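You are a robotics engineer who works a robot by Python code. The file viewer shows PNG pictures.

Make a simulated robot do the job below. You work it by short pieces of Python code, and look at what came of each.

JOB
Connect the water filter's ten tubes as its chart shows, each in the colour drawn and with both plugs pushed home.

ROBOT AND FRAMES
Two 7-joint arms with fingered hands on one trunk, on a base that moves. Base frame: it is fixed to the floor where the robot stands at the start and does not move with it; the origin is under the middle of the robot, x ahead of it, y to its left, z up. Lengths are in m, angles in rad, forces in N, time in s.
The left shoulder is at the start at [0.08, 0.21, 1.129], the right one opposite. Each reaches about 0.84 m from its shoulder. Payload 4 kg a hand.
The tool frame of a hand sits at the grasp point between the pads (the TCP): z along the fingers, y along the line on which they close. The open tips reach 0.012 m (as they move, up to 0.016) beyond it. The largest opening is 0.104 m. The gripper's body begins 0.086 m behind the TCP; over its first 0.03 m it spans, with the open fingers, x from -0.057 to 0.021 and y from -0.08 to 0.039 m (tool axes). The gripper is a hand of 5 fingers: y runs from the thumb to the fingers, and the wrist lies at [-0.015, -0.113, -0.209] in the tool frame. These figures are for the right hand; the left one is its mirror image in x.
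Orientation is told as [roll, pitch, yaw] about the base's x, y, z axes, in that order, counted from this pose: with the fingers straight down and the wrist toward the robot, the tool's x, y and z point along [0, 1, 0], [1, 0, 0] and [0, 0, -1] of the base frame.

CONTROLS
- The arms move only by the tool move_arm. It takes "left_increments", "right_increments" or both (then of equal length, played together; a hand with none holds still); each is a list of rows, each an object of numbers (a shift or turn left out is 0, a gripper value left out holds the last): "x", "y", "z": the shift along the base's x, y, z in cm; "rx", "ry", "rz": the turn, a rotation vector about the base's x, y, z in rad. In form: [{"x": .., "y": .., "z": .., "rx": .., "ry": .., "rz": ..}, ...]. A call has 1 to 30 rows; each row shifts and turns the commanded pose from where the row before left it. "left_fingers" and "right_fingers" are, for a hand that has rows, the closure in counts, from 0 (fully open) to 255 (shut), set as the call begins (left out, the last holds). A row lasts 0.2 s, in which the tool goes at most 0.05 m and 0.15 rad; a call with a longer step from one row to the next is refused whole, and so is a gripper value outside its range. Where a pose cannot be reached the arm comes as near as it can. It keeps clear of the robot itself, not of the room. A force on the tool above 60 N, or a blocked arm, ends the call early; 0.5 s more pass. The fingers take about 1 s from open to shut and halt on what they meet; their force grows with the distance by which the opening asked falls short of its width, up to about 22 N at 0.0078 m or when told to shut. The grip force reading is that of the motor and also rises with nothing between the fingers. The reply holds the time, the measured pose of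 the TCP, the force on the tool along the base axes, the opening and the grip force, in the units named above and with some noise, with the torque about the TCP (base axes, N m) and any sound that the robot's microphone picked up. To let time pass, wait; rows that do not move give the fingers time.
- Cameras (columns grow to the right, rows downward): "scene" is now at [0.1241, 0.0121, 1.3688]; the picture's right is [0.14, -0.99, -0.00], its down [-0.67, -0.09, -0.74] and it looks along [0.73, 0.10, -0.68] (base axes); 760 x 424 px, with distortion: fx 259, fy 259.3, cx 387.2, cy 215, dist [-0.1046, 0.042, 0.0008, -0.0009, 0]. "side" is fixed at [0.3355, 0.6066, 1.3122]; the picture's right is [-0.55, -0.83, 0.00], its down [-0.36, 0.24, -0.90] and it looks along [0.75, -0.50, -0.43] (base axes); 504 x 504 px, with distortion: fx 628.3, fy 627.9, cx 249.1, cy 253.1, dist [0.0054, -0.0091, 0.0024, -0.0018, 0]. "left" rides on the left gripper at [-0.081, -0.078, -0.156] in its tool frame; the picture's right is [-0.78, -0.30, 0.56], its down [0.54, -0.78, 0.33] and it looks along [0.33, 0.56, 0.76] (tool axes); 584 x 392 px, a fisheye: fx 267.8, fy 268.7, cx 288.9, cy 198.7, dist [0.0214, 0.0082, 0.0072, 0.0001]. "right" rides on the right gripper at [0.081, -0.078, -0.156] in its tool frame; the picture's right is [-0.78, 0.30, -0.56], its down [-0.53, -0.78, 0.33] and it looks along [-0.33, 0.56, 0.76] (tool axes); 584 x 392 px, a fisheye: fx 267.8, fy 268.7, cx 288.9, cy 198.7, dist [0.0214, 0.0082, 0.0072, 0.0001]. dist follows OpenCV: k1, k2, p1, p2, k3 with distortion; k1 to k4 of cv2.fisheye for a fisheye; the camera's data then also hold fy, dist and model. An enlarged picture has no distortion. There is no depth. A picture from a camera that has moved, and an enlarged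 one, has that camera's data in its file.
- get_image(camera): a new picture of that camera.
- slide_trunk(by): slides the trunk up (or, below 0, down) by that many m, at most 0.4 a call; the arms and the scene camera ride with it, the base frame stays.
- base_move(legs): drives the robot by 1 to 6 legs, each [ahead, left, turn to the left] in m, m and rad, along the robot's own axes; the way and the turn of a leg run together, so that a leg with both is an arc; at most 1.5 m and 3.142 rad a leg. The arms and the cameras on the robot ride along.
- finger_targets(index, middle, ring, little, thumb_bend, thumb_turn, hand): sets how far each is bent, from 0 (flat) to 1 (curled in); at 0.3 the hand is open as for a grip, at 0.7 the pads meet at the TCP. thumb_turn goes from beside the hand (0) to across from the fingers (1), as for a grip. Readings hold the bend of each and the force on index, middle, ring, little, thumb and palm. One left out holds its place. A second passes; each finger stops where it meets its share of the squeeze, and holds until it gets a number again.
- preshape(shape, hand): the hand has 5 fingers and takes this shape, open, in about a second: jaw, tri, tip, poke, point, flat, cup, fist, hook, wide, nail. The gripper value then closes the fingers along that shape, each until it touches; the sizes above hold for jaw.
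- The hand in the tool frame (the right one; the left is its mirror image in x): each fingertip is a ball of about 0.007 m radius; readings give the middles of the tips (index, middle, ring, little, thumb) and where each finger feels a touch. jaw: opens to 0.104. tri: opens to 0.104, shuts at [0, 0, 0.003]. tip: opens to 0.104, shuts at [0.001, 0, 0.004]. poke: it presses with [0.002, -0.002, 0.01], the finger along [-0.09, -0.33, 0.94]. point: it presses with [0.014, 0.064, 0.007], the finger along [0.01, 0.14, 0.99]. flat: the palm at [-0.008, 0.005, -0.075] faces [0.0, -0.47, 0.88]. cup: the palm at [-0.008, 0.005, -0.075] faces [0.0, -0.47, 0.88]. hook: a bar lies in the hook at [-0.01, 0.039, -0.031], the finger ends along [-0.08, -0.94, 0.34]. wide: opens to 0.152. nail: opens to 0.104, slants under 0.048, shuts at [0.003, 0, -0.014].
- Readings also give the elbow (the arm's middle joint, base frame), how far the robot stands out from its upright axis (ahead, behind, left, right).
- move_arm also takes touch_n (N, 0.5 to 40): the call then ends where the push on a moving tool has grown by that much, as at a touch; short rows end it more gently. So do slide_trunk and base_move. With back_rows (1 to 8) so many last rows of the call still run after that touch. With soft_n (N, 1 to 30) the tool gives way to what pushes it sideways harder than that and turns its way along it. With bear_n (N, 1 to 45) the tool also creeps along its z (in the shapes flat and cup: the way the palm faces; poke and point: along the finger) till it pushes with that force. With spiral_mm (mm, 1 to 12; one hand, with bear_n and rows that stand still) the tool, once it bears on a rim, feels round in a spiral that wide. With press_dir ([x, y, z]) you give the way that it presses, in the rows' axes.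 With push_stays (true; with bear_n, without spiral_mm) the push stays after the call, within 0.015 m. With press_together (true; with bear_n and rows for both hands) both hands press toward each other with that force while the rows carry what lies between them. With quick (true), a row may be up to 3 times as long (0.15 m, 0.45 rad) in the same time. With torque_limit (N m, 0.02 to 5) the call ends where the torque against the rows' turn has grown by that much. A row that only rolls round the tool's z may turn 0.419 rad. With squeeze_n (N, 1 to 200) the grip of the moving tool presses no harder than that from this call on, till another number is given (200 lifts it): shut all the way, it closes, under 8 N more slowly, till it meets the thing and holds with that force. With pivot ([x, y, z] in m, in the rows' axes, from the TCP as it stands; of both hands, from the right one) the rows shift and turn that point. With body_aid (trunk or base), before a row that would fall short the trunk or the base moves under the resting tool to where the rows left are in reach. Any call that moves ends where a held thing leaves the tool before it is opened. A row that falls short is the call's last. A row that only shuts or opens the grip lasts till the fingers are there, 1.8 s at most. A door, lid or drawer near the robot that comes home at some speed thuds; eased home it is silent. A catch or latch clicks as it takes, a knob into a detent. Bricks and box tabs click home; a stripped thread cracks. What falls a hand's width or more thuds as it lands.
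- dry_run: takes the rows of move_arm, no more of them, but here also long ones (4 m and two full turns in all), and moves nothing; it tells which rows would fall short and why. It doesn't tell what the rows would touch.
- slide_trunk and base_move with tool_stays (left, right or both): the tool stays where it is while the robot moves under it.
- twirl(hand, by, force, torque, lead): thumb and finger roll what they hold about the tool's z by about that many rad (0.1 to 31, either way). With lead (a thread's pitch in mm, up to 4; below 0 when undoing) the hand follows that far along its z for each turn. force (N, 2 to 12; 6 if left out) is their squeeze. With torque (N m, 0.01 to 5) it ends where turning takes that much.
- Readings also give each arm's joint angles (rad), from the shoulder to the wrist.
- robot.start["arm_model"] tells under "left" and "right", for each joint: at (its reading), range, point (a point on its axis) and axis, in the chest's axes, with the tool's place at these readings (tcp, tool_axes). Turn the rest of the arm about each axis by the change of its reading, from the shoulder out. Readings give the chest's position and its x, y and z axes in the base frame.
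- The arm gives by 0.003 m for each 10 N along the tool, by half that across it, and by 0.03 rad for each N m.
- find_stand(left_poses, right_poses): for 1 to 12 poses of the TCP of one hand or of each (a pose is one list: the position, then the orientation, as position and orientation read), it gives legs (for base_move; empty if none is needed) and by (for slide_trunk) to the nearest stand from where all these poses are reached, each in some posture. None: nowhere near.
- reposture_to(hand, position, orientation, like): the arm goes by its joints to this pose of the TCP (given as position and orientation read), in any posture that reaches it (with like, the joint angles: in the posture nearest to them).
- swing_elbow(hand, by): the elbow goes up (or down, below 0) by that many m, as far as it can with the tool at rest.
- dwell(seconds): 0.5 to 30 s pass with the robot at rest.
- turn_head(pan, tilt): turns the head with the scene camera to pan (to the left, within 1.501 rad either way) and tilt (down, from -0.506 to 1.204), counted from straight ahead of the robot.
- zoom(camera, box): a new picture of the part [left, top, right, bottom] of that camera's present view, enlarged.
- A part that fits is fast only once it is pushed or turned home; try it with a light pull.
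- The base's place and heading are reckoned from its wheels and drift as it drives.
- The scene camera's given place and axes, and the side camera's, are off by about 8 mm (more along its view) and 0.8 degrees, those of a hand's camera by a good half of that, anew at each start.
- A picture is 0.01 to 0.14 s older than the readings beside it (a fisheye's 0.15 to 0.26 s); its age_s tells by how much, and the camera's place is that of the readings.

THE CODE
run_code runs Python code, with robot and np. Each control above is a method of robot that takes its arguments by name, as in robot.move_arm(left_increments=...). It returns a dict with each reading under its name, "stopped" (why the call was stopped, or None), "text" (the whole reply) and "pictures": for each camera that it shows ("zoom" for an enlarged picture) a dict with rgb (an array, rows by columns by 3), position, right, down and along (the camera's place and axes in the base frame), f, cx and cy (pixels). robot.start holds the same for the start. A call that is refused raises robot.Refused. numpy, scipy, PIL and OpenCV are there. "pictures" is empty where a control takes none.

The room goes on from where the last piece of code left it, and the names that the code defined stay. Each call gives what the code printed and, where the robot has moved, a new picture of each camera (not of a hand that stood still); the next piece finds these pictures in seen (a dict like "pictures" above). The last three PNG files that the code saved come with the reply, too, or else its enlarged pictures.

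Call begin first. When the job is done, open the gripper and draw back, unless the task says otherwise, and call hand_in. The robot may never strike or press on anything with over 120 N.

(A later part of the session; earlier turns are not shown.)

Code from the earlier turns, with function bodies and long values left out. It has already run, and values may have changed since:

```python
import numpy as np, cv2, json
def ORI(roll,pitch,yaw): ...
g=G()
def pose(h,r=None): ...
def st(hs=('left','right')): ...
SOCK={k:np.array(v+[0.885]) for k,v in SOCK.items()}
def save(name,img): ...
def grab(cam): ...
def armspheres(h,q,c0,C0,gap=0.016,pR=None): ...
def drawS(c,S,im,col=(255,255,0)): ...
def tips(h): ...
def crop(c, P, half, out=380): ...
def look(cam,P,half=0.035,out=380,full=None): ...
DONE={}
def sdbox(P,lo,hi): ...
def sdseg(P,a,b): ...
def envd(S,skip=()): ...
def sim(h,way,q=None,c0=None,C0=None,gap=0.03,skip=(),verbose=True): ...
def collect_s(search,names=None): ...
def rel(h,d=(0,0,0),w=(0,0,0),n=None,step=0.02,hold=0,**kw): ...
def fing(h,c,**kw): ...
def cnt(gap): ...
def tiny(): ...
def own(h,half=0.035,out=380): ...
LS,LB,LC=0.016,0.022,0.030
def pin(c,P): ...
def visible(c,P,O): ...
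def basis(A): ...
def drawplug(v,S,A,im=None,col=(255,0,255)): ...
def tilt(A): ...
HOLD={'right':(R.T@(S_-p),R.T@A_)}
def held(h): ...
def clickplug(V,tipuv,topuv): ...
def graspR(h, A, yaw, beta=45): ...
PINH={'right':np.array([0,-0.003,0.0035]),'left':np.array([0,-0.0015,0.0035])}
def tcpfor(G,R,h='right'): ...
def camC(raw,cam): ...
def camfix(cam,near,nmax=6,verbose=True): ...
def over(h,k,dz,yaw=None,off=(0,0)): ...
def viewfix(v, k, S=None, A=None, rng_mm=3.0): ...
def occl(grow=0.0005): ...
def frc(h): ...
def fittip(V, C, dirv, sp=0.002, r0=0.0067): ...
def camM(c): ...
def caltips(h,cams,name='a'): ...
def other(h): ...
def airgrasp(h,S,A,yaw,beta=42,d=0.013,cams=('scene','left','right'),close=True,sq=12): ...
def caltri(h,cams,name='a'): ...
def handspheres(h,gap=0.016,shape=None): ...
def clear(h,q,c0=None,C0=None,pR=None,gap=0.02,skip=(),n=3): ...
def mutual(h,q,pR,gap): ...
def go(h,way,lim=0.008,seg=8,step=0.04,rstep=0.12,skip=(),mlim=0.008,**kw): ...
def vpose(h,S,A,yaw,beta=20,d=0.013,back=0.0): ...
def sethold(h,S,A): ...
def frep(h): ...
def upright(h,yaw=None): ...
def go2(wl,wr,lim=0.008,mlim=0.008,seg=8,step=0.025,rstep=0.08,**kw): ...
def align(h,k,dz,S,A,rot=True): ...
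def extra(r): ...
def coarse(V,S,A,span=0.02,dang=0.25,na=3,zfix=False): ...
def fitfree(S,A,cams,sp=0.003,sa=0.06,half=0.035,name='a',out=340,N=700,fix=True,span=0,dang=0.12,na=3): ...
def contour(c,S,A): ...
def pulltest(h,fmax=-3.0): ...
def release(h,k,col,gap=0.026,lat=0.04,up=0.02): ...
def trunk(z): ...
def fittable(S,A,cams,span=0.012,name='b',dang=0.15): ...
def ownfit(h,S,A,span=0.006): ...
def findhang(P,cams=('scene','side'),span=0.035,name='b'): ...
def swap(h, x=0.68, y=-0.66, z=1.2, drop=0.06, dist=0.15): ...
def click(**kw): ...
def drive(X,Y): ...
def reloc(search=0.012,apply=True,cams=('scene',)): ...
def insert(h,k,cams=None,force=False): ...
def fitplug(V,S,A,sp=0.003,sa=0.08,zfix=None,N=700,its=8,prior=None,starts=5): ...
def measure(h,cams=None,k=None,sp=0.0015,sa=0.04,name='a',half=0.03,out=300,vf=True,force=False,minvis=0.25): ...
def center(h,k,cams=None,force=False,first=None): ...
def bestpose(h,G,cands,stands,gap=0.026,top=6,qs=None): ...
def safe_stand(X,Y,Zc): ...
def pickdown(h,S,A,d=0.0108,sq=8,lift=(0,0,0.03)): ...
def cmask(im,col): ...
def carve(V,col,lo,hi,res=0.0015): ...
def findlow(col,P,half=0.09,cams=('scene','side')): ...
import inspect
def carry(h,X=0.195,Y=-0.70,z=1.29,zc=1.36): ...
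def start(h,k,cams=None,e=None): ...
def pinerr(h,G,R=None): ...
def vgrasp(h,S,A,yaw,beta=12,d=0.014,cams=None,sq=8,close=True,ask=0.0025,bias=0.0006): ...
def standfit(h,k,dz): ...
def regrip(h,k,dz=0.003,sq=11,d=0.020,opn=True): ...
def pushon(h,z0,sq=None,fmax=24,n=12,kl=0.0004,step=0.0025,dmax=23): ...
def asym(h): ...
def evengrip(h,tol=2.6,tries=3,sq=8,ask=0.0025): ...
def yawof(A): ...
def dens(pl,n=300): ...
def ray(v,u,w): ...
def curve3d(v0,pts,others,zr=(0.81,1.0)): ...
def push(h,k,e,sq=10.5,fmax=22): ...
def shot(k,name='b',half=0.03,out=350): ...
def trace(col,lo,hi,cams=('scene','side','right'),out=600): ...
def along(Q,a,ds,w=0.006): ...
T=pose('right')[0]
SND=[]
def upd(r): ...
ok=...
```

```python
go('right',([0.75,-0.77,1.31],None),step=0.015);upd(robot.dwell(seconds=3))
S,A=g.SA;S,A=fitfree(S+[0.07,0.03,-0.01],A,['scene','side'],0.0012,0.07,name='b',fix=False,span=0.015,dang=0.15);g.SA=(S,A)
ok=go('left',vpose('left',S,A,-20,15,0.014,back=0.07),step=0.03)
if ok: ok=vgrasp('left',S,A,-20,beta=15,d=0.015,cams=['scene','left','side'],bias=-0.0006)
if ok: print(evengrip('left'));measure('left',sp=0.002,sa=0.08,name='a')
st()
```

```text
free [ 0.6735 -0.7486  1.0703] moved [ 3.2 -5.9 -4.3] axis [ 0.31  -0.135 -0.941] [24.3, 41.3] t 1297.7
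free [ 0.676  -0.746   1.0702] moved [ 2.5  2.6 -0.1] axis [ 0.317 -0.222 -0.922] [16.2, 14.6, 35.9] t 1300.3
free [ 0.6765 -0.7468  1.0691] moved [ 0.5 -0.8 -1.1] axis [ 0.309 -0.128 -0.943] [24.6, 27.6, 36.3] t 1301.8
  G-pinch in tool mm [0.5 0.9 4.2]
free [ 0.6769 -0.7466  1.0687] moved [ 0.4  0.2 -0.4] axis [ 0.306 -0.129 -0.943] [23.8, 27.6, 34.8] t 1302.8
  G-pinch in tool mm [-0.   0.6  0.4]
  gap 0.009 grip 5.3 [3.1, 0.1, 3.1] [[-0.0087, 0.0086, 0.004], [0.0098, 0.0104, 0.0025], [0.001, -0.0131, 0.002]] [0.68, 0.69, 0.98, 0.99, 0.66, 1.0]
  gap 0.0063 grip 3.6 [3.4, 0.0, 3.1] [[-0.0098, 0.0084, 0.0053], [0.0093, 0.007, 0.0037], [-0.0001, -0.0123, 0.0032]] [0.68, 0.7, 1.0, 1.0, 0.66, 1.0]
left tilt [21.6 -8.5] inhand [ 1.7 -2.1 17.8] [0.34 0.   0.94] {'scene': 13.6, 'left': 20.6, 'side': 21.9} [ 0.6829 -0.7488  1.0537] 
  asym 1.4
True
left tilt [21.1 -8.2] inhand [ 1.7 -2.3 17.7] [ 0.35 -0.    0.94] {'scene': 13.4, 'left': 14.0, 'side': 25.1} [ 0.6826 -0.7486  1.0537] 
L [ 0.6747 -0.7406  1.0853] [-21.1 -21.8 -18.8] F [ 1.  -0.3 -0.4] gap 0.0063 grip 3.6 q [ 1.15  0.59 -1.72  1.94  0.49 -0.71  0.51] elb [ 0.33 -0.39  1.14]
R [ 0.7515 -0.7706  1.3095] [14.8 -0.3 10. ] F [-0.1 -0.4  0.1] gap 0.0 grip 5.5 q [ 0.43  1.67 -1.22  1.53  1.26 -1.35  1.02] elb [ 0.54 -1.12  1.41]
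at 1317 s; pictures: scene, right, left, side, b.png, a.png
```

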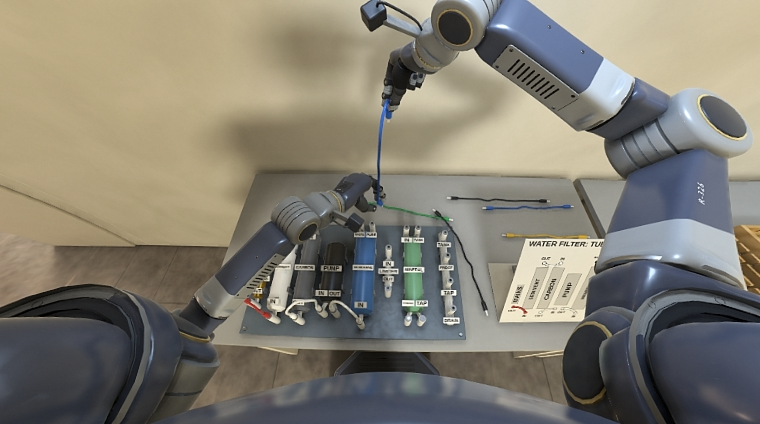

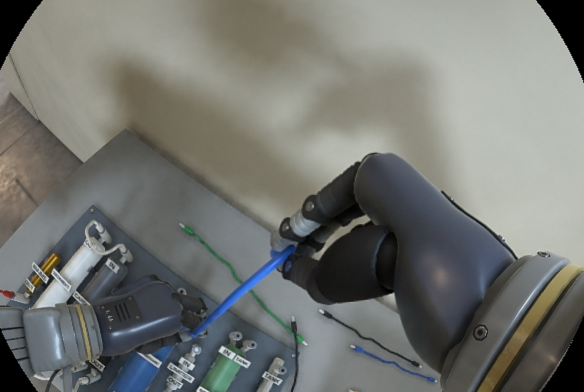

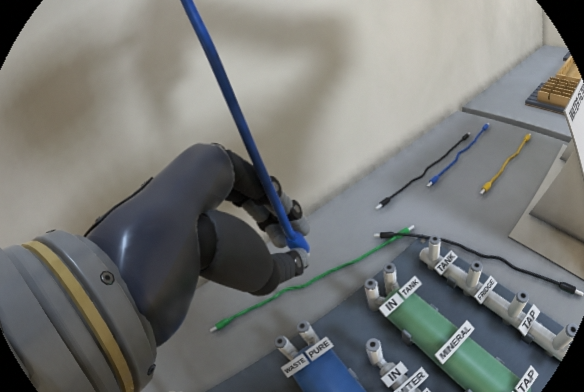

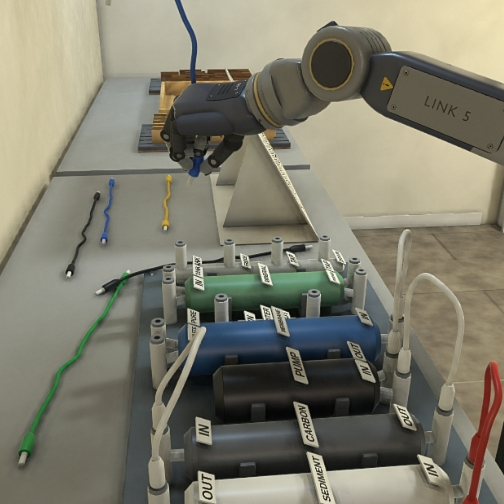

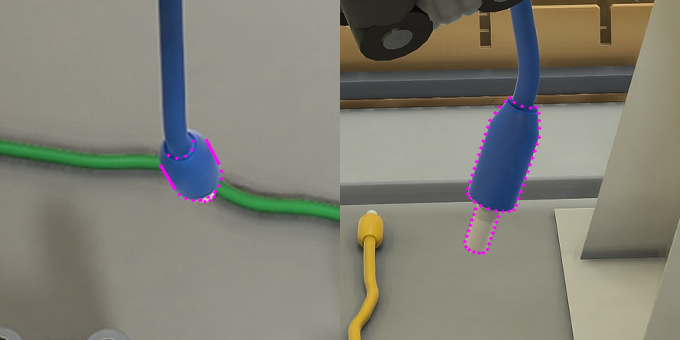

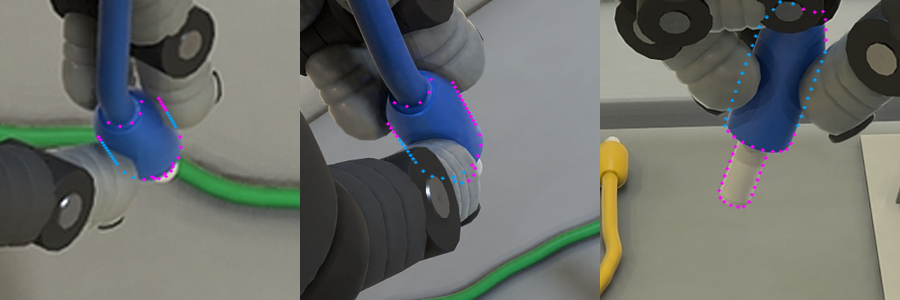

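```python
def asym(h):
    t=np.array(g.r[h+'_fingertips']);f=g.r[h+'_finger forces'];return (t[0,1]-t[1,1])*500+(f[0]-f[1])*0.8
def evengrip(h,tol=2.0,tries=4,sq=8,ask=0.0015):
    sg=1 if h=='right' else -1
    for i in range(tries+1):
        a=asym(h);f=g.r[h+'_finger forces'];print('  asym',round(a,1))
        if -tol<a<tol and min(f[:2])>1.8: return True
        if i==tries: return False
        fing(h,cnt(0.028));rel(h,pose(h)[1][:,0]*sg*np.clip(a*0.00045,-0.003,0.003),n=1,hold=1);upd(robot.dwell(seconds=1.5))
        fing(h,cnt(ask),squeeze_n=sq);upd(robot.dwell(seconds=1));frep(h)
fing('left',cnt(0.032));upd(robot.dwell(seconds=1))
S,A=g.SA
ok=vgrasp('left',S,A,-20,beta=8,d=0.015,cams=['scene','left','side'],bias=0.0,ask=0.0015)
if ok: print(evengrip('left'));measure('left',sp=0.002,sa=0.08,name='a')
```

```text
free [ 0.6797 -0.7459  1.0665] moved [ 2.8  0.7 -2.2] axis [ 0.316 -0.213 -0.924] [13.9, 12.7, 37.7] t 1325.5
free [ 0.678  -0.7507  1.0657] moved [-1.7 -4.8 -0.8] axis [ 0.322 -0.106 -0.941] [24.1, 27.8, 39.1] t 1326.9
  G-pinch in tool mm [-5.4  0.3  3.6]
free [ 0.6765 -0.7561  1.0651] moved [-1.5 -5.4 -0.6] axis [ 0.324 -0.075 -0.943] [18.2, 26.9, 38.1] t 1327.9
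  G-pinch in tool mm [-5.1  0.6  2.3]
free [ 0.675  -0.7624  1.0651] moved [-1.4 -6.3  0.1] axis [ 0.322 -0.077 -0.943] [10.6, 27.8, 39.1] t 1328.8
  G-pinch in tool mm [-5.8  0.5  1.6]
free [ 0.6727 -0.7698  1.0655] moved [-2.4 -7.3  0.4] axis [ 0.317 -0.063 -0.946] [16.0, 26.3, 41.2] t 1329.9
  G-pinch in tool mm [-7.7  1.   1.8]
  gap 0.0 grip 7.4 [0.0, 0.0, 0.0] [[-0.0104, 0.0032, 0.0035], [0.0076, 0.0017, 0.0041], [-0.001, -0.0062, 0.004]] [0.7, 0.71, 0.95, 0.96, 0.7, 1.0]
  gap 0.0 grip 8.0 [0.0, 0.1, 0.0] [[-0.0084, 0.0026, 0.0044], [0.0088, 0.0005, 0.0045], [0.0005, -0.0036, 0.0041]] [0.7, 0.71, 1.0, 1.0, 0.7, 1.0]
left tilt [17.8 -7.6] inhand [-2.8  0.4 17.3] [ 0.21 -0.06  0.98] {'scene': 6.2, 'left': 7.5, 'side': 5.8} [ 0.6792 -0.7766  1.0517] 
  asym 1.0
  gap 0.0 grip 7.5 [0.1, 0.1, 0.0] [[-0.0085, 0.003, 0.0038], [0.0093, 0.0006, 0.0051], [0.0004, -0.0041, 0.0041]] [0.7, 0.71, 1.0, 1.0, 0.7, 1.0]
  asym 1.2
  gap 0.0 grip 7.7 [0.1, 0.0, 0.0] [[-0.0096, 0.0007, 0.0043], [0.0067, 0.0005, 0.0039], [0.0004, -0.0062, 0.0046]] [0.7, 0.71, 1.0, 1.0, 0.7, 1.0]
  asym 0.2
  gap 0.0002 grip 7.7 [0.0, 0.0, 0.0] [[-0.0099, 0.0015, 0.004], [0.0079, 0.0024, 0.0046], [0.0006, -0.0048, 0.0041]] [0.7, 0.71, 1.0, 1.0, 0.7, 1.0]
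  asym -0.4
  gap 0.0 grip 8.1 [0.1, 0.0, 0.0] [[-0.0088, -0.0012, 0.0039], [0.0104, 0.0017, 0.004], [0.0011, -0.0047, 0.0029]] [0.71, 0.71, 1.0, 1.0, 0.7, 1.0]
  asym -1.4
False
left tilt [ 18.7 -16.5] inhand [-2.2  3.4 13.9] [0.09 0.   1.  ] {'scene': 6.6, 'left': 7.1, 'side': 7.4} [ 0.6801 -0.779   1.0569]
at 1373 s; pictures: scene, left, side, a.png
```

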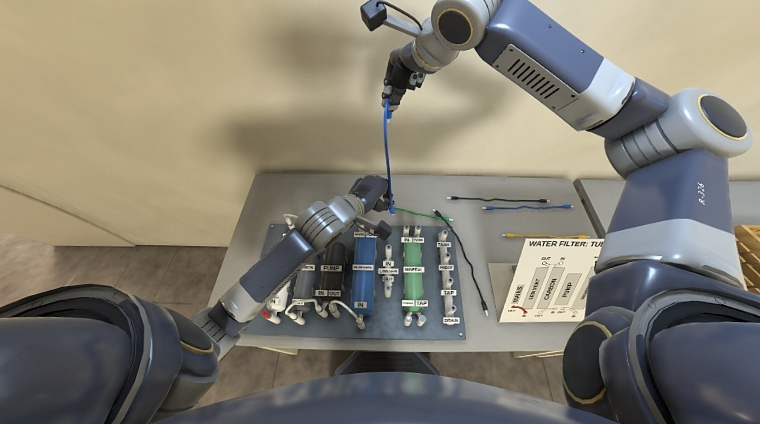

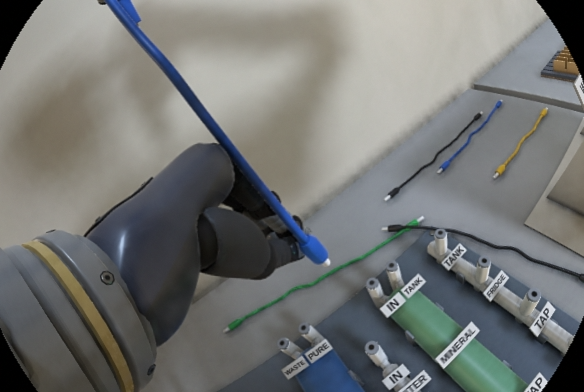

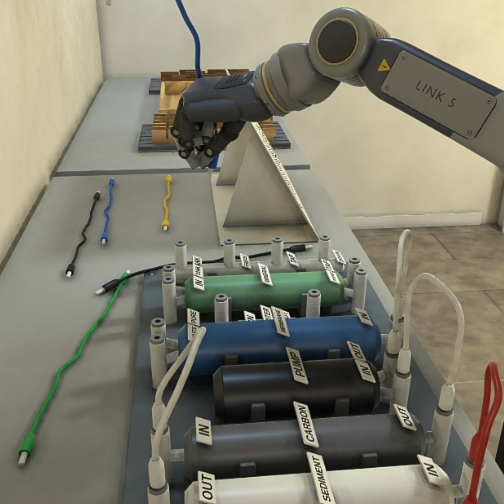

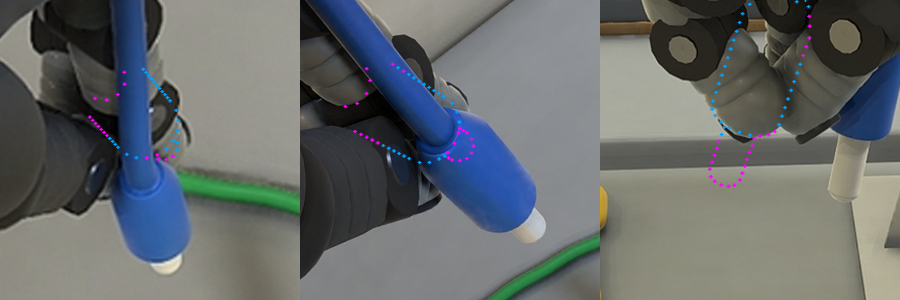

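```python
def vgrasp(h,S,A,yaw,beta=14,d=0.015,cams=None,sq=8,close=True,ask=0.0015,bias=0.0):
    cams=cams or ['scene',h,'side'];sg=1 if h=='right' else -1
    if g.r[h+'_finger_gap']<0.028 or g.r[h+'_finger_gap']>0.042: fing(h,cnt(0.034))
    if not go(h,vpose(h,S,A,yaw,beta,d,back=0.04)): return
    S,A=fitfree(S,A,cams,0.0012,0.05,name='a',fix=False,span=0.012);g.SA=(S,A)
    if sorted(g.sc)[-2]<10: print('poor fit');return
    if not go(h,vpose(h,S,A,yaw,beta,d),step=0.01): return
    for it in range(3):
        S,A=fitfree(S,A,cams,0.001,0.04,name='a',span=0.007,dang=0.08);e=pinerr(h,S-A*d+sg*bias*pose(h)[1][:,0]);g.SA=(S,A);ne=np.linalg.norm(e)
        if sorted(g.sc)[-2]<10 or ne>0.010: print('poor fit');return
        if it>0 and ne>0.0035: print('pushed away?');return
        if ne>0.0008: rel(h,e,n=1,hold=1)
        if ne<0.002: break
    if not close: return
    r=fing(h,cnt(ask),squeeze_n=sq)
    r=upd(robot.dwell(seconds=1));frep(h)
    if r[h+'_finger forces'][4]<1: print('missed');return
    ok=evengrip(h,sq=sq,ask=ask)
    p,R=pose(h);HOLD[h]=(PINH[h]+[0,0.002,d+0.001],np.array([-sg*0.17,-0.05,1])/1.016)
    measure(h,sp=0.002,sa=0.1)
    return ok
def evengrip(h,tol=2.0,tries=4,sq=8,ask=0.0015):
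    sg=1 if h=='right' else -1
    for i in range(tries+1):
        a=asym(h);f=g.r[h+'_finger forces'];print('  asym',round(a,1))
        if f[4]<1: print('missed');return False
        if -tol<a<tol and min(f[:2])>1.8: return True
        if i==tries: return False
        fing(h,cnt(0.028));rel(h,pose(h)[1][:,0]*sg*np.clip(a*0.00045,-0.003,0.003),n=1,hold=1);upd(robot.dwell(seconds=1.5))
        fing(h,cnt(ask),squeeze_n=sq);upd(robot.dwell(seconds=1));frep(h)
fing('left',cnt(0.034));rel('left',[0.0,0.08,0],n=4);upd(robot.dwell(seconds=3))
S,A=fitfree(np.array([0.677,-0.747,1.068]),np.array([0.31,-0.13,-0.94]),['scene','side'],0.0012,0.07,name='b',fix=False,span=0.02,dang=0.15);g.SA=(S,A)
ok=vgrasp('left',S,A,-20,beta=15,bias=0.0005);print(ok)
```

```text
free [ 0.6811 -0.751   1.0636] moved [ 4.1 -4.  -4.4] axis [ 0.332 -0.108 -0.937] [25.3, 22.0] t 1380.9
free [ 0.6817 -0.7488  1.0635] moved [ 0.6  2.1 -0.1] axis [ 0.316 -0.128 -0.94 ] [20.4, 24.4, 41.6] t 1381.7
free [ 0.6801 -0.7517  1.0642] moved [-1.6 -2.9  0.6] axis [ 0.327 -0.09  -0.941] [15.2, 22.8, 38.6] t 1383.7
  G-pinch in tool mm [-1.8  1.4  1.3]
free [ 0.6797 -0.7553  1.0633] moved [-0.4 -3.6 -0.9] axis [ 0.318 -0.094 -0.943] [18.4, 25.2, 39.6] t 1384.6
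  G-pinch in tool mm [-2.6  1.1  1.8]
free [ 0.6802 -0.7606  1.0629] moved [ 0.6 -5.3 -0.4] axis [ 0.319 -0.121 -0.94 ] [25.3, 27.4, 40.0] t 1385.0
  G-pinch in tool mm [-4.5  1.9  2.4]
pushed away?
None
at 1390 s; pictures: scene, left, side, b.png, a.png
```

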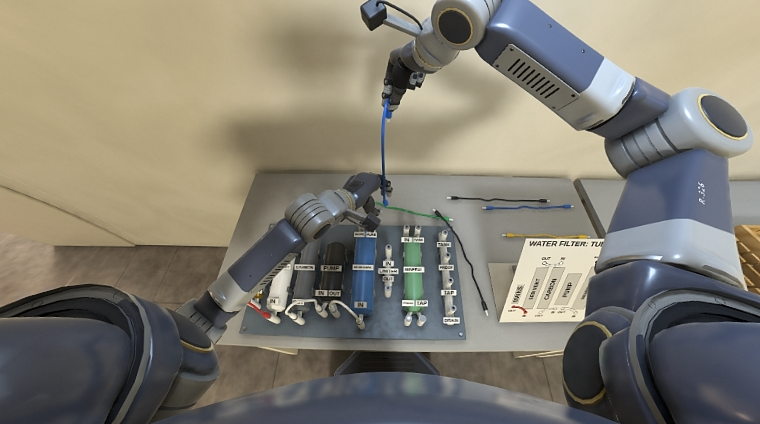

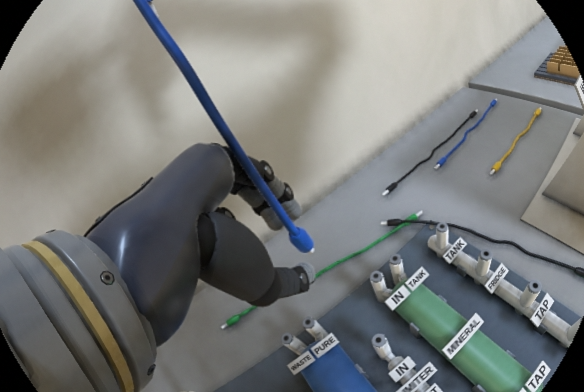

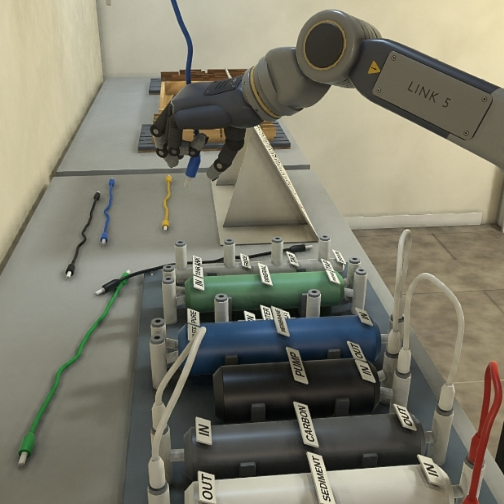

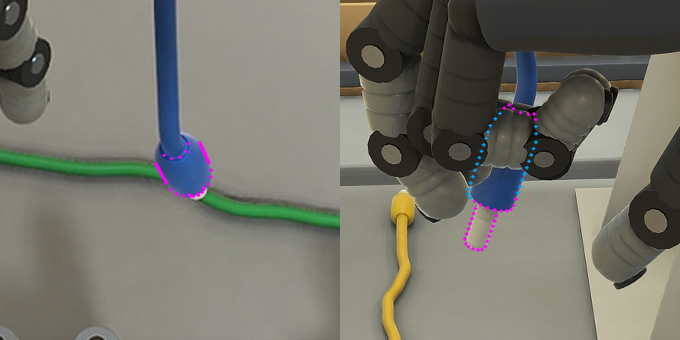

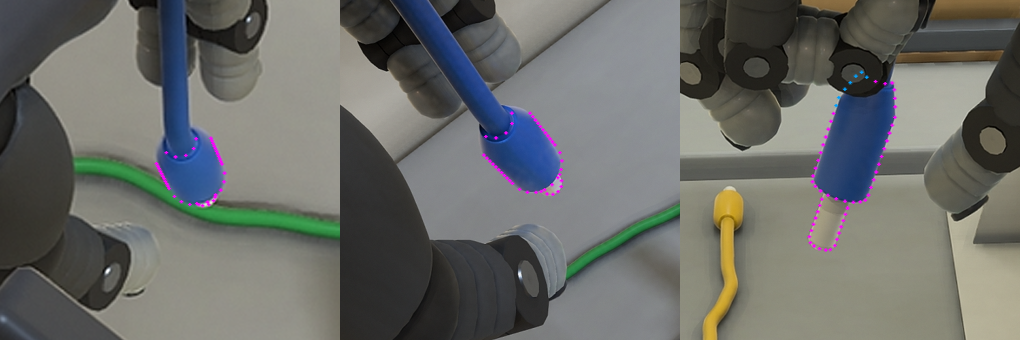

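```python
rel('left',[0.0,0.10,0],n=4)
sim('right',([0.72,-0.79,1.31],ORI(15,0,-25)))
ok=go('right',([0.72,-0.79,1.31],ORI(15,0,-25)),step=0.015,rstep=0.04);upd(robot.dwell(seconds=3.5))
S,A=findhang(findlow('blue',np.array([0.665,-0.73,1.07]),half=0.06),span=0.012);g.SA=(S,A)
if ok and min(g.sc)>12: ok=vgrasp('left',S,A,-12,beta=14,bias=0.0005);print(ok)
st()
```

```text
r [ 0.72 -0.79  1.31] ok [ 0.35  1.78 -1.3   1.66  1.12 -1.7   1.77] elb [ 0.55 -1.1   1.44] [('hand-wall', 0.24), ('tips-wall', 0.25), ('arm-chart', 0.258)]
plug body near [ 0.6716 -0.7289  1.0875] 108
free [ 0.6718 -0.7352  1.0688] moved [ 0.2 -6.3 -6.7] axis [ 0.192 -0.292 -0.937] [30.8, 2.3] t 1403.9
L [ 0.6761 -0.6472  1.0803] [-15.5 -20.1 -19.6] F [-0.1  0.2  0.3] gap 0.0334 grip 0.1 q [ 1.36  0.84 -1.81  1.96  0.74 -0.64  0.39] elb [ 0.3  -0.33  1.18]
R [ 0.7203 -0.7912  1.3103] [ 15.    0.  -25.1] F [-0.6 -0.2 -0.5] gap 0.0 grip 5.8 q [ 0.35  1.79 -1.3   1.67  1.12 -1.71  1.78] elb [ 0.55 -1.1   1.44]
at 1404 s; pictures: scene, right, left, side, b.png
```

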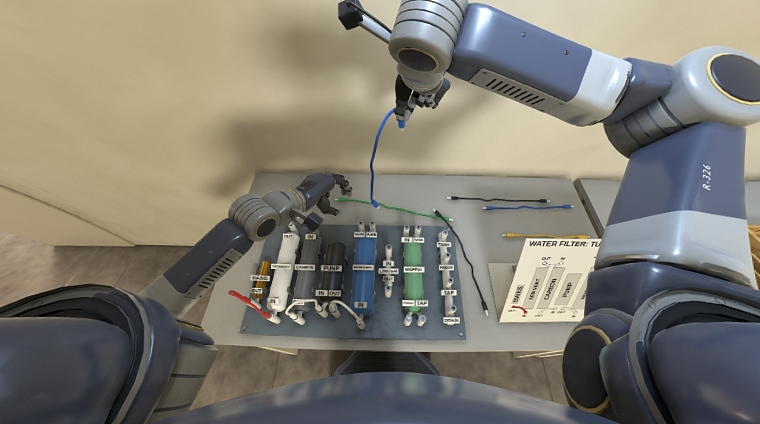

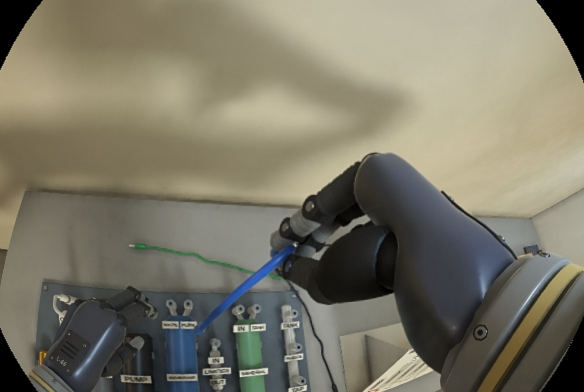

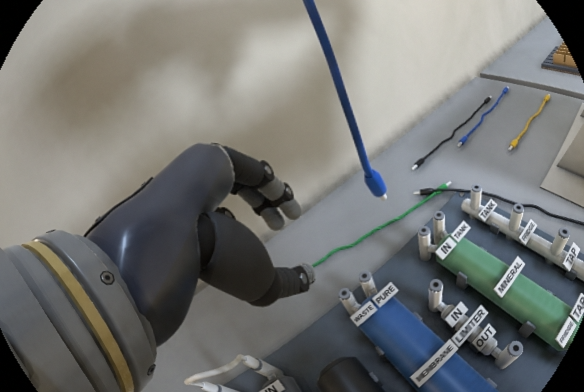

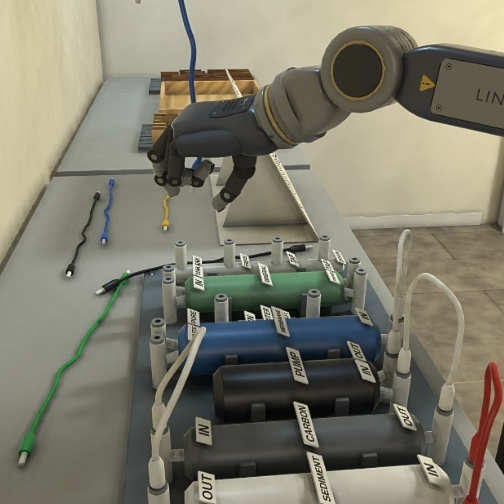

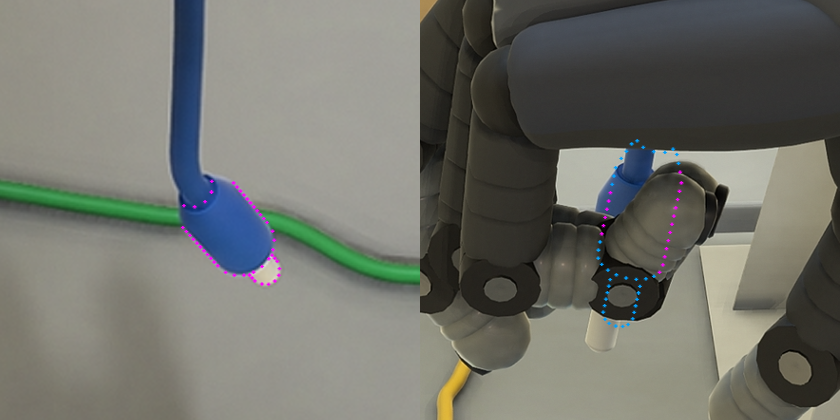

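```python
S,A=g.SA
S,A=fitfree(S,A,['scene','left'],0.0012,0.07,name='b',fix=True,span=0.012,dang=0.12);g.SA=(S,A)
if min(g.sc)>12: ok=vgrasp('left',S,A,-15,beta=12,bias=0.0005);print(ok)
st()
```

```text
free [ 0.6758 -0.735   1.063 ] moved [ 3.9  0.2 -5.8] axis [ 0.177 -0.295 -0.939] [39.4, 38.0] t 1403.9
free [ 0.6762 -0.7345  1.0634] moved [0.5 0.5 0.4] axis [ 0.185 -0.298 -0.936] [30.7, 29.0, 28.6] t 1404.9
free [ 0.676  -0.7345  1.0631] moved [-0.2 -0.  -0.2] axis [ 0.181 -0.303 -0.936] [35.9, 29.2, 30.5] t 1406.4
  G-pinch in tool mm [ 1.  -0.1 -0.4]
  gap 0.0041 grip 7.3 [4.2, 6.0, 7.6] [[-0.0075, 0.0093, 0.0046], [0.0095, 0.0103, 0.0038], [-0.0013, -0.0093, 0.0027]] [0.69, 0.68, 1.0, 1.0, 0.68, 1.0]
  asym -1.9
left tilt [  6.6 -22.4] inhand [ 2.1 -0.3 17.1] [ 0.13 -0.06  0.99] {'scene': 26.2, 'left': 17.4, 'right': 2.9, 'side': 22.3} [ 0.6791 -0.7419  1.049 ] 
True
L [ 0.6749 -0.7297  1.0796] [-26.5 -14.9 -13. ] F [-0.2  0.2 -0.2] gap 0.0041 grip 7.3 q [ 1.12  0.64 -1.66  1.92  0.57 -0.79  0.63] elb [ 0.34 -0.39  1.15]
R [ 0.7203 -0.7915  1.3103] [ 15.1   0.  -25.1] F [ 0.3 -0.6 -0.7] gap 0.0 grip 5.4 q [ 0.35  1.79 -1.3   1.67  1.12 -1.71  1.78] elb [ 0.55 -1.1   1.44]
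at 1410 s; pictures: scene, left, side, b.png, a.png
```

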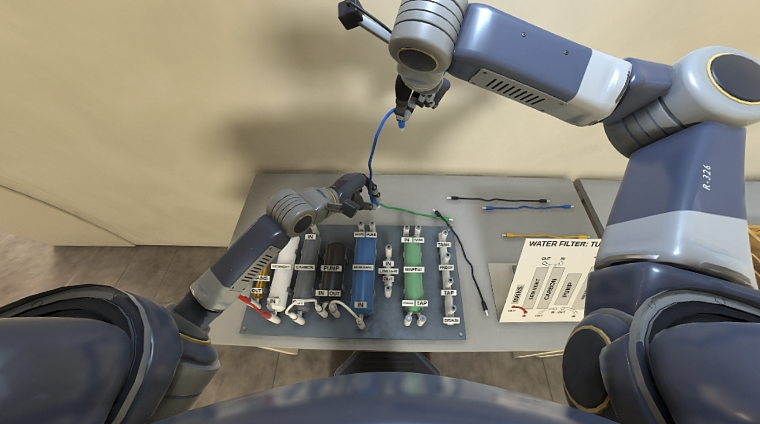

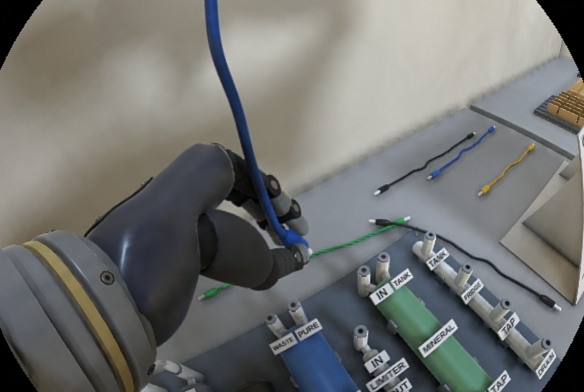

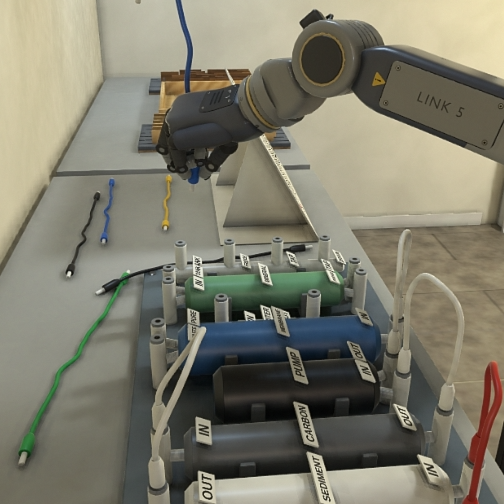

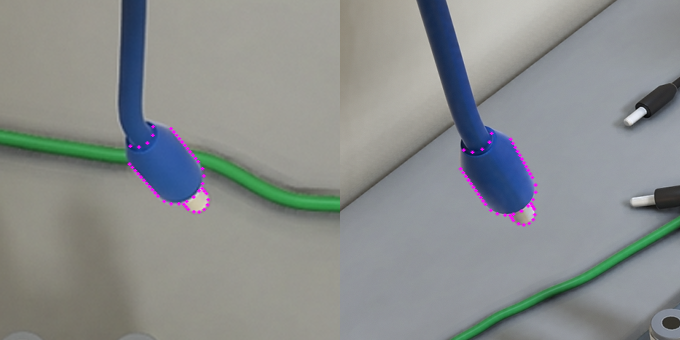

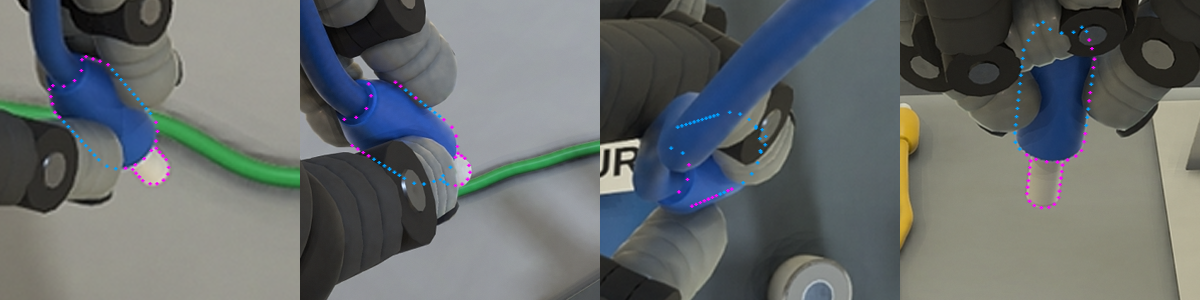

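```python
def release(h,k,col,gap=0.026,lat=0.04,up=0.02):
    ok=pulltest(h)
    rel(h,[0,0,-0.0025],n=1)
    r=fing(h,cnt(gap));print('  open',r[h+'_finger forces'],frc(h).round(1))
    if not ok: print('PULL TEST INCONCLUSIVE');return False
    DONE[k]=col;return retreat(h,lat,up)
def retreat(h,lat=0.04,up=0.02):
    p,R=pose(h);sg=1 if h=='right' else -1;x=R[:,0]*[1,1,0]*sg
    r=rel(h,[0,0,0.012],n=2,touch_n=4)
    if r['stopped']: return False
    r=rel(h,-x*lat+[0,0,up],n=3,touch_n=4)
    return not r['stopped']
ok=go2(([0.70,-0.70,1.03],upright('left',-25)),([0.74,-0.84,1.20],ORI(15,0,-10)),step=0.02)
if ok: ok=go2(over('left','memP',0.03,-30),([0.73,-0.88,1.06],ORI(15,0,10)),step=0.02)
frep('left');frep('right')
if ok:
    measure('left',k='memP',sp=0.002,sa=0.08)
    ok=insert('left','memP');shot('memP')
```

```text
gap 0.0043 grip 7.5 [3.8, 5.8, 7.9] [[-0.0091, 0.0079, 0.004], [0.0095, 0.0103, 0.0038], [-0.0013, -0.0093, 0.0027]] [0.69, 0.68, 1.0, 1.0, 0.68, 1.0]
  gap 0.0 grip 5.7 [0.0, 0.0, 0.1] [[0.0103, 0.0057, 0.0049], [-0.0087, 0.0003, 0.0023], [-0.0003, -0.0062, 0.0022]] [0.68, 0.72, 1.0, 1.0, 0.69, 1.0]
left tilt [-1.  -1.3] inhand [ 1.6 -1.4 17.5] [ 0.09 -0.06  0.99] {'left': 19.0, 'right': 16.1, 'side': 40.2} ('tip-hole mm', array([-3. , -0.6, 29.4])) 
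left tilt [-0.  -0.5] inhand [ 0.8 -0.5 16.8] [ 0.09 -0.06  0.99] {'left': 20.1, 'right': 14.9, 'side': 42.3} ('tip-hole mm', array([ 1.1, -0.9,  9.3]))  le[ 0.5 -0.3] ri[0.2 0. ] si[-0.   0.3]
left tilt [ 0.8 -0.7] inhand [ 1.7 -0.3 16.4] [ 0.09 -0.05  0.99] {'left': 12.6, 'right': 12.8, 'side': 39.8} ('tip-hole mm', array([0.4, 1.1, 4.1]))  le[ 0.8 -0.1] ri[-0.2  0.2] si[-0.1  0.3]
poor
at 1417 s; pictures: scene, right, left, side, a.png, b.png
```

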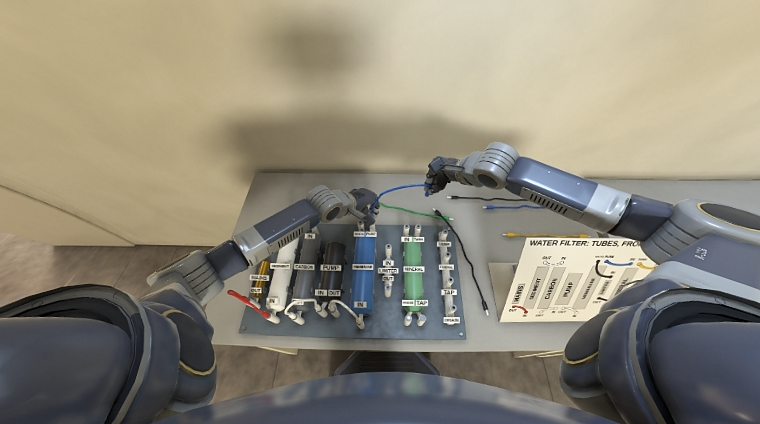

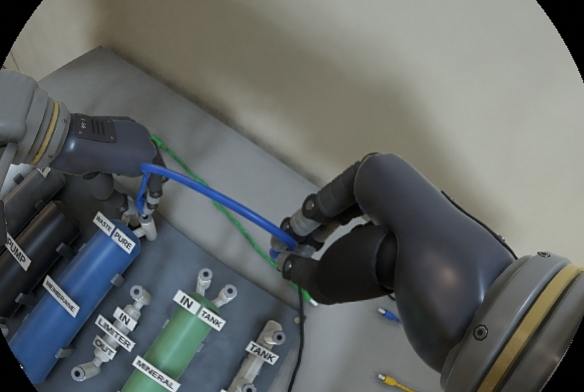

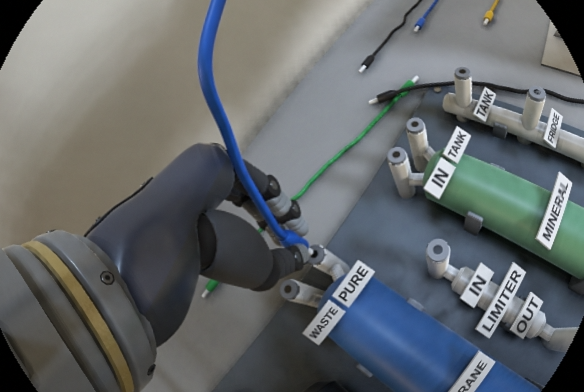

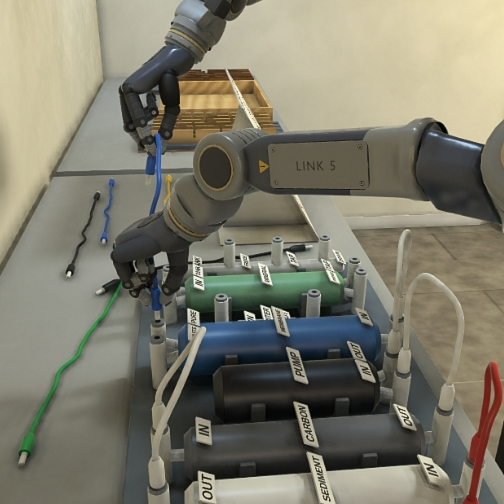

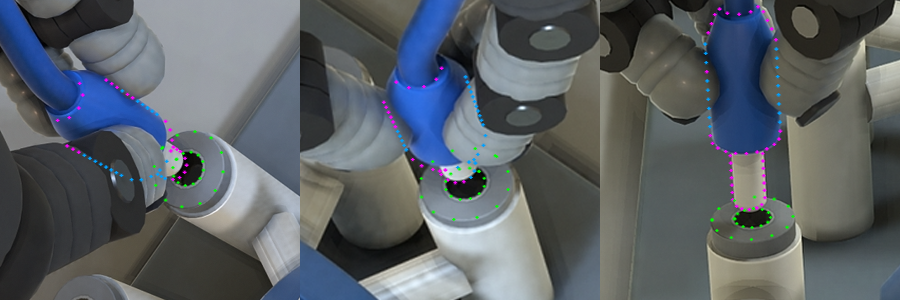

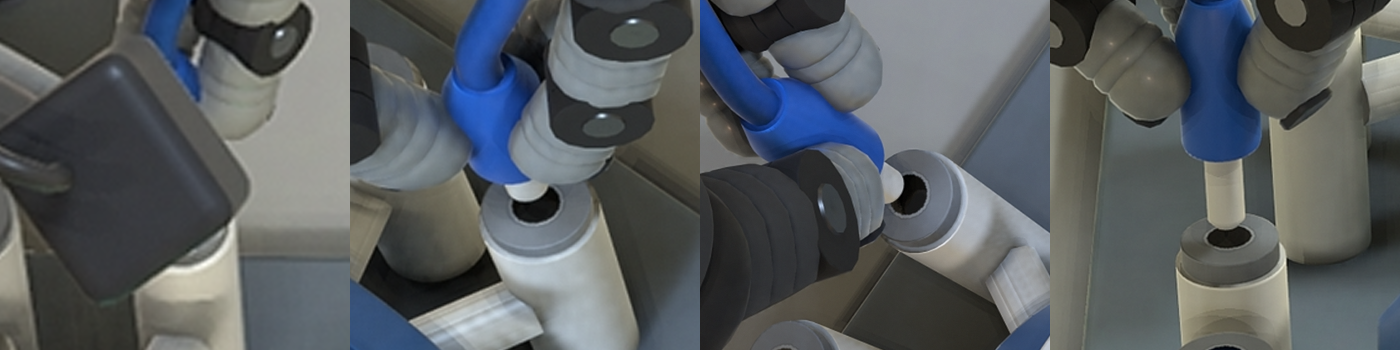

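```python
def center(h,k,cams=None,force=False,first=None,th=11):
    S,A=first or measure(h,cams,k,sp=0.002,sa=0.06,name='a',force=force)
    for it in range(4):
        if len(g.sc)<2 or sorted(g.sc)[-2]<th: print('poor');return None
        align(h,k,0.003,S,A)
        S,A=measure(h,cams,k,sp=0.0015,sa=0.035,name='a',force=force);e=S+A*LS-SOCK[k]
        if np.linalg.norm(e[:2])<0.0012 and np.abs(tilt(A)).max()<2.5 and sorted(g.sc)[-2]>=th: return e
    return None
e=center('left','memP')
if e is not None: ok=push('left','memP',e);shot('memP')
```

```text
left tilt [ 0.4 -0.3] inhand [ 1.7 -0.2 16.5] [ 0.1  -0.06  0.99] {'left': 11.3, 'right': 12.2, 'side': 40.1} ('tip-hole mm', array([0.4, 1.2, 4. ]))  le[ 0.8 -0.1] ri[-0.2  0.1] si[-0.   0.3]
left tilt [ 0.1 -0.5] inhand [ 2.1 -1.3 17.3] [ 0.09 -0.06  0.99] {'left': 21.4, 'right': 13.3, 'side': 42.2} ('tip-hole mm', array([0.1, 0.7, 3.6]))  le[ 0.4 -0.1] ri[0.1 0.2] si[-0.1  0.3]
  in 7.7 [1.2 1.5 4.3]
  gap 0.0045 grip 10.7 [6.2, 9.9, 10.9] [[-0.0091, 0.0079, 0.004], [0.0095, 0.0103, 0.0038], [-0.0013, -0.0093, 0.0027]] [0.7, 0.68, 1.0, 1.0, 0.68, 1.0]
  >> heard: snap
  push 8.2:5.8(0,1) 10.0:8.4(0,1) 10.6:11.0(-0,0) 14.1:10.4(-0,0) SNAP [-0.3  0.  10.4]
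  gap 0.005 grip 10.5 [6.9, 9.4, 12.1] [[-0.0076, 0.0083, 0.0041], [0.0075, 0.0095, 0.0043], [-0.0013, -0.0093, 0.0027]] [0.7, 0.68, 1.0, 1.0, 0.68, 1.0]
at 1425 s; pictures: scene, left, side, a.png, b.png
```

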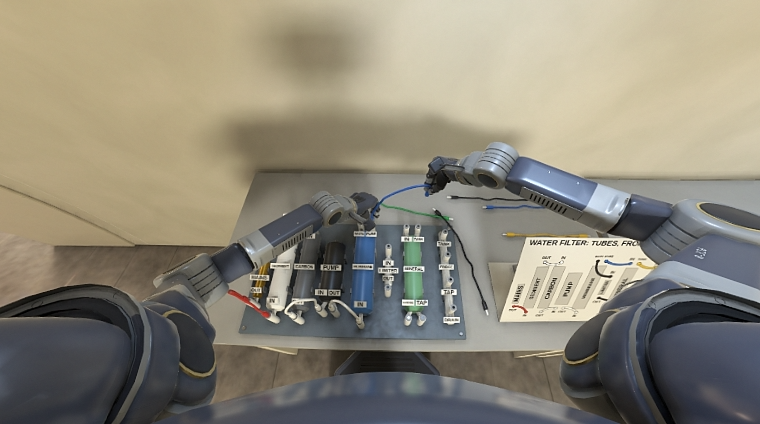

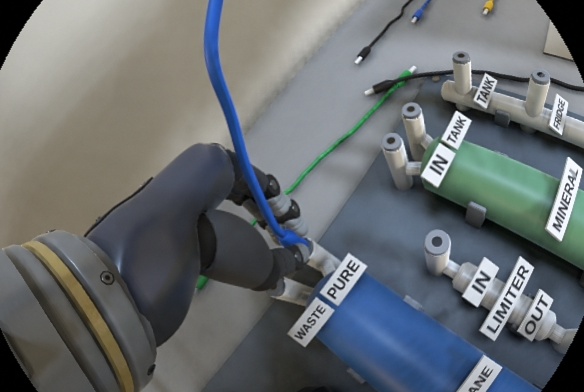

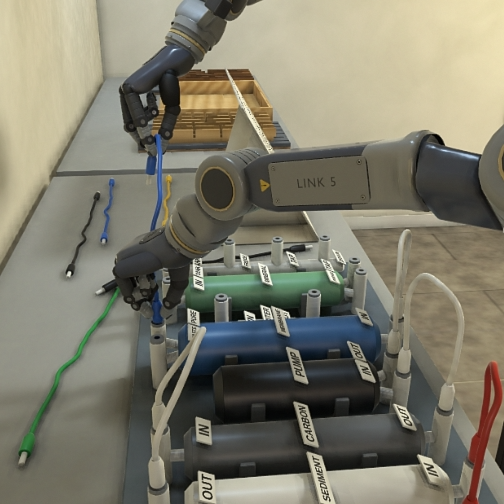

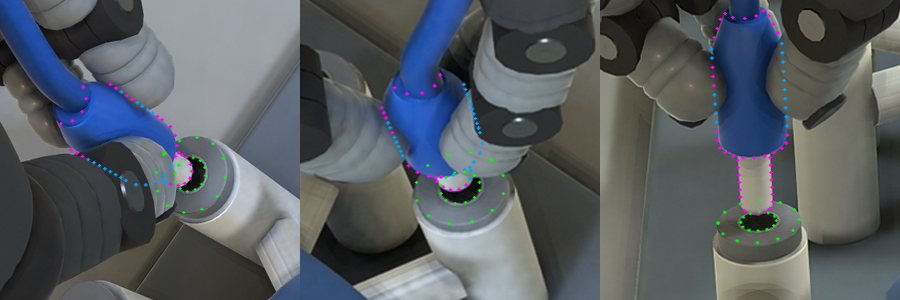

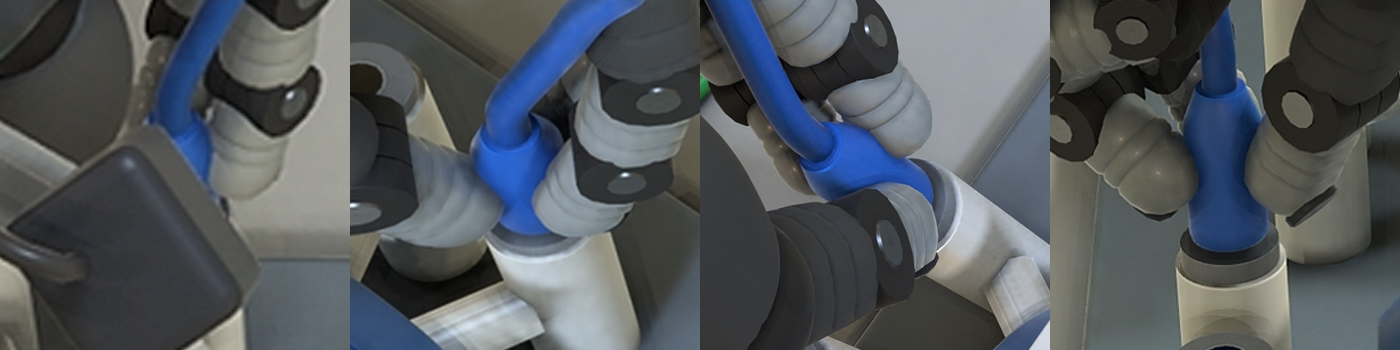

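```python
def pulltest(h,fmax=-4.5):
    z0=None;log=[]
    for i in range(14):
        F=frc(h)
        if F[2]<fmax: break
        r=rel(h,[0,0,float(np.clip((F[2]-fmax)*0.0005,0.001,0.004))],n=1,hold=3);log.append('%.1f:%.1f'%(pose(h)[0][2]*1000-900,frc(h)[2]))
        if z0 is None and frc(h)[2]<1: z0=pose(h)[0][2]
        if z0 is not None and pose(h)[0][2]-z0>0.005: break
    print('  pull:',' '.join(log),frc(h).round(1))
    return frc(h)[2]<-3.5
ok=release('left','memP','blue');print(ok)
if ok:
    go2(([0.72,-0.62,1.02],ORI(-35,0,-10)),([0.73,-0.87,1.12],ORI(15,0,5)),step=0.02)
    Q=trace('blue',[0.68,-0.90,0.93],[0.80,-0.68,1.20],cams=('scene','left'))
    pts=along(Q,SOCK['memP']+[0,0,0.03],np.arange(0.04,0.26,0.03))
```

```text
pull: 1.9:3.9 2.2:0.1 3.3:-4.1 6.1:-3.7 4.9:-4.5 10.2:0.1 [0.9 0.2 0. ]
  open [0.0, 0.0, 0.0, 0.0, 0.0, 0.0] [0.4 0.  1.2]
PULL TEST INCONCLUSIVE
False
at 1434 s; pictures: scene, left, side
```

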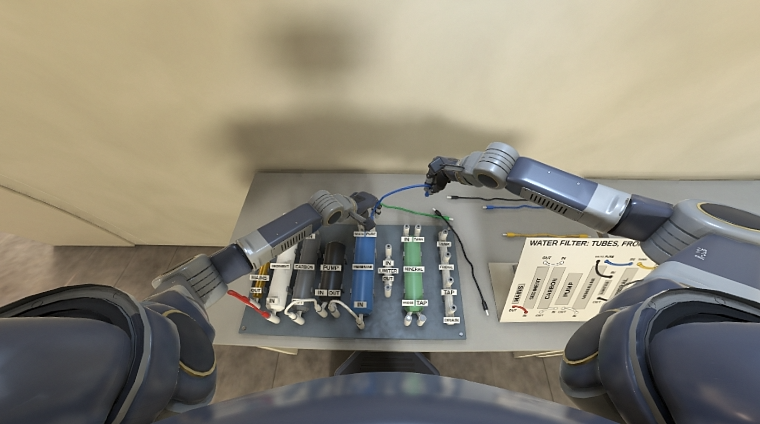

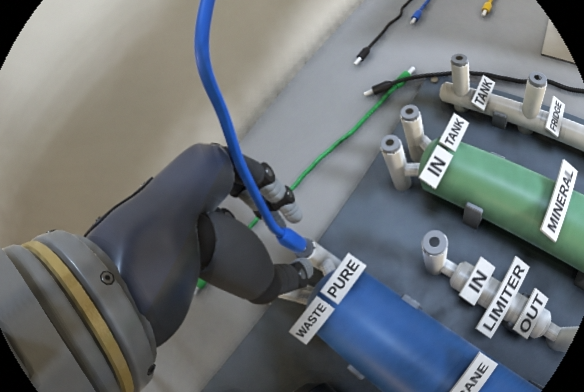

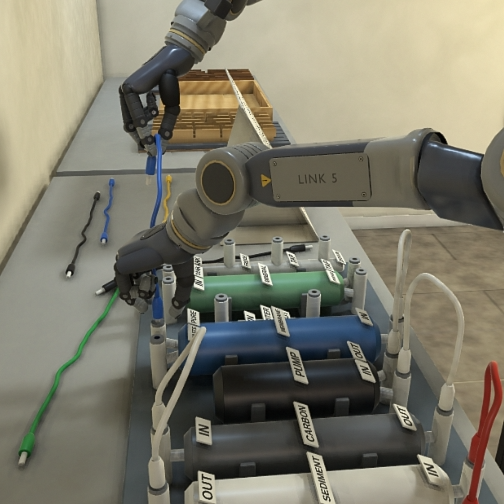

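```python
shot('memP',half=0.025,out=420);print(SND)
```

```text
[(1425.2, 'heard: snap')]
at 1434 s; pictures: b.png
```

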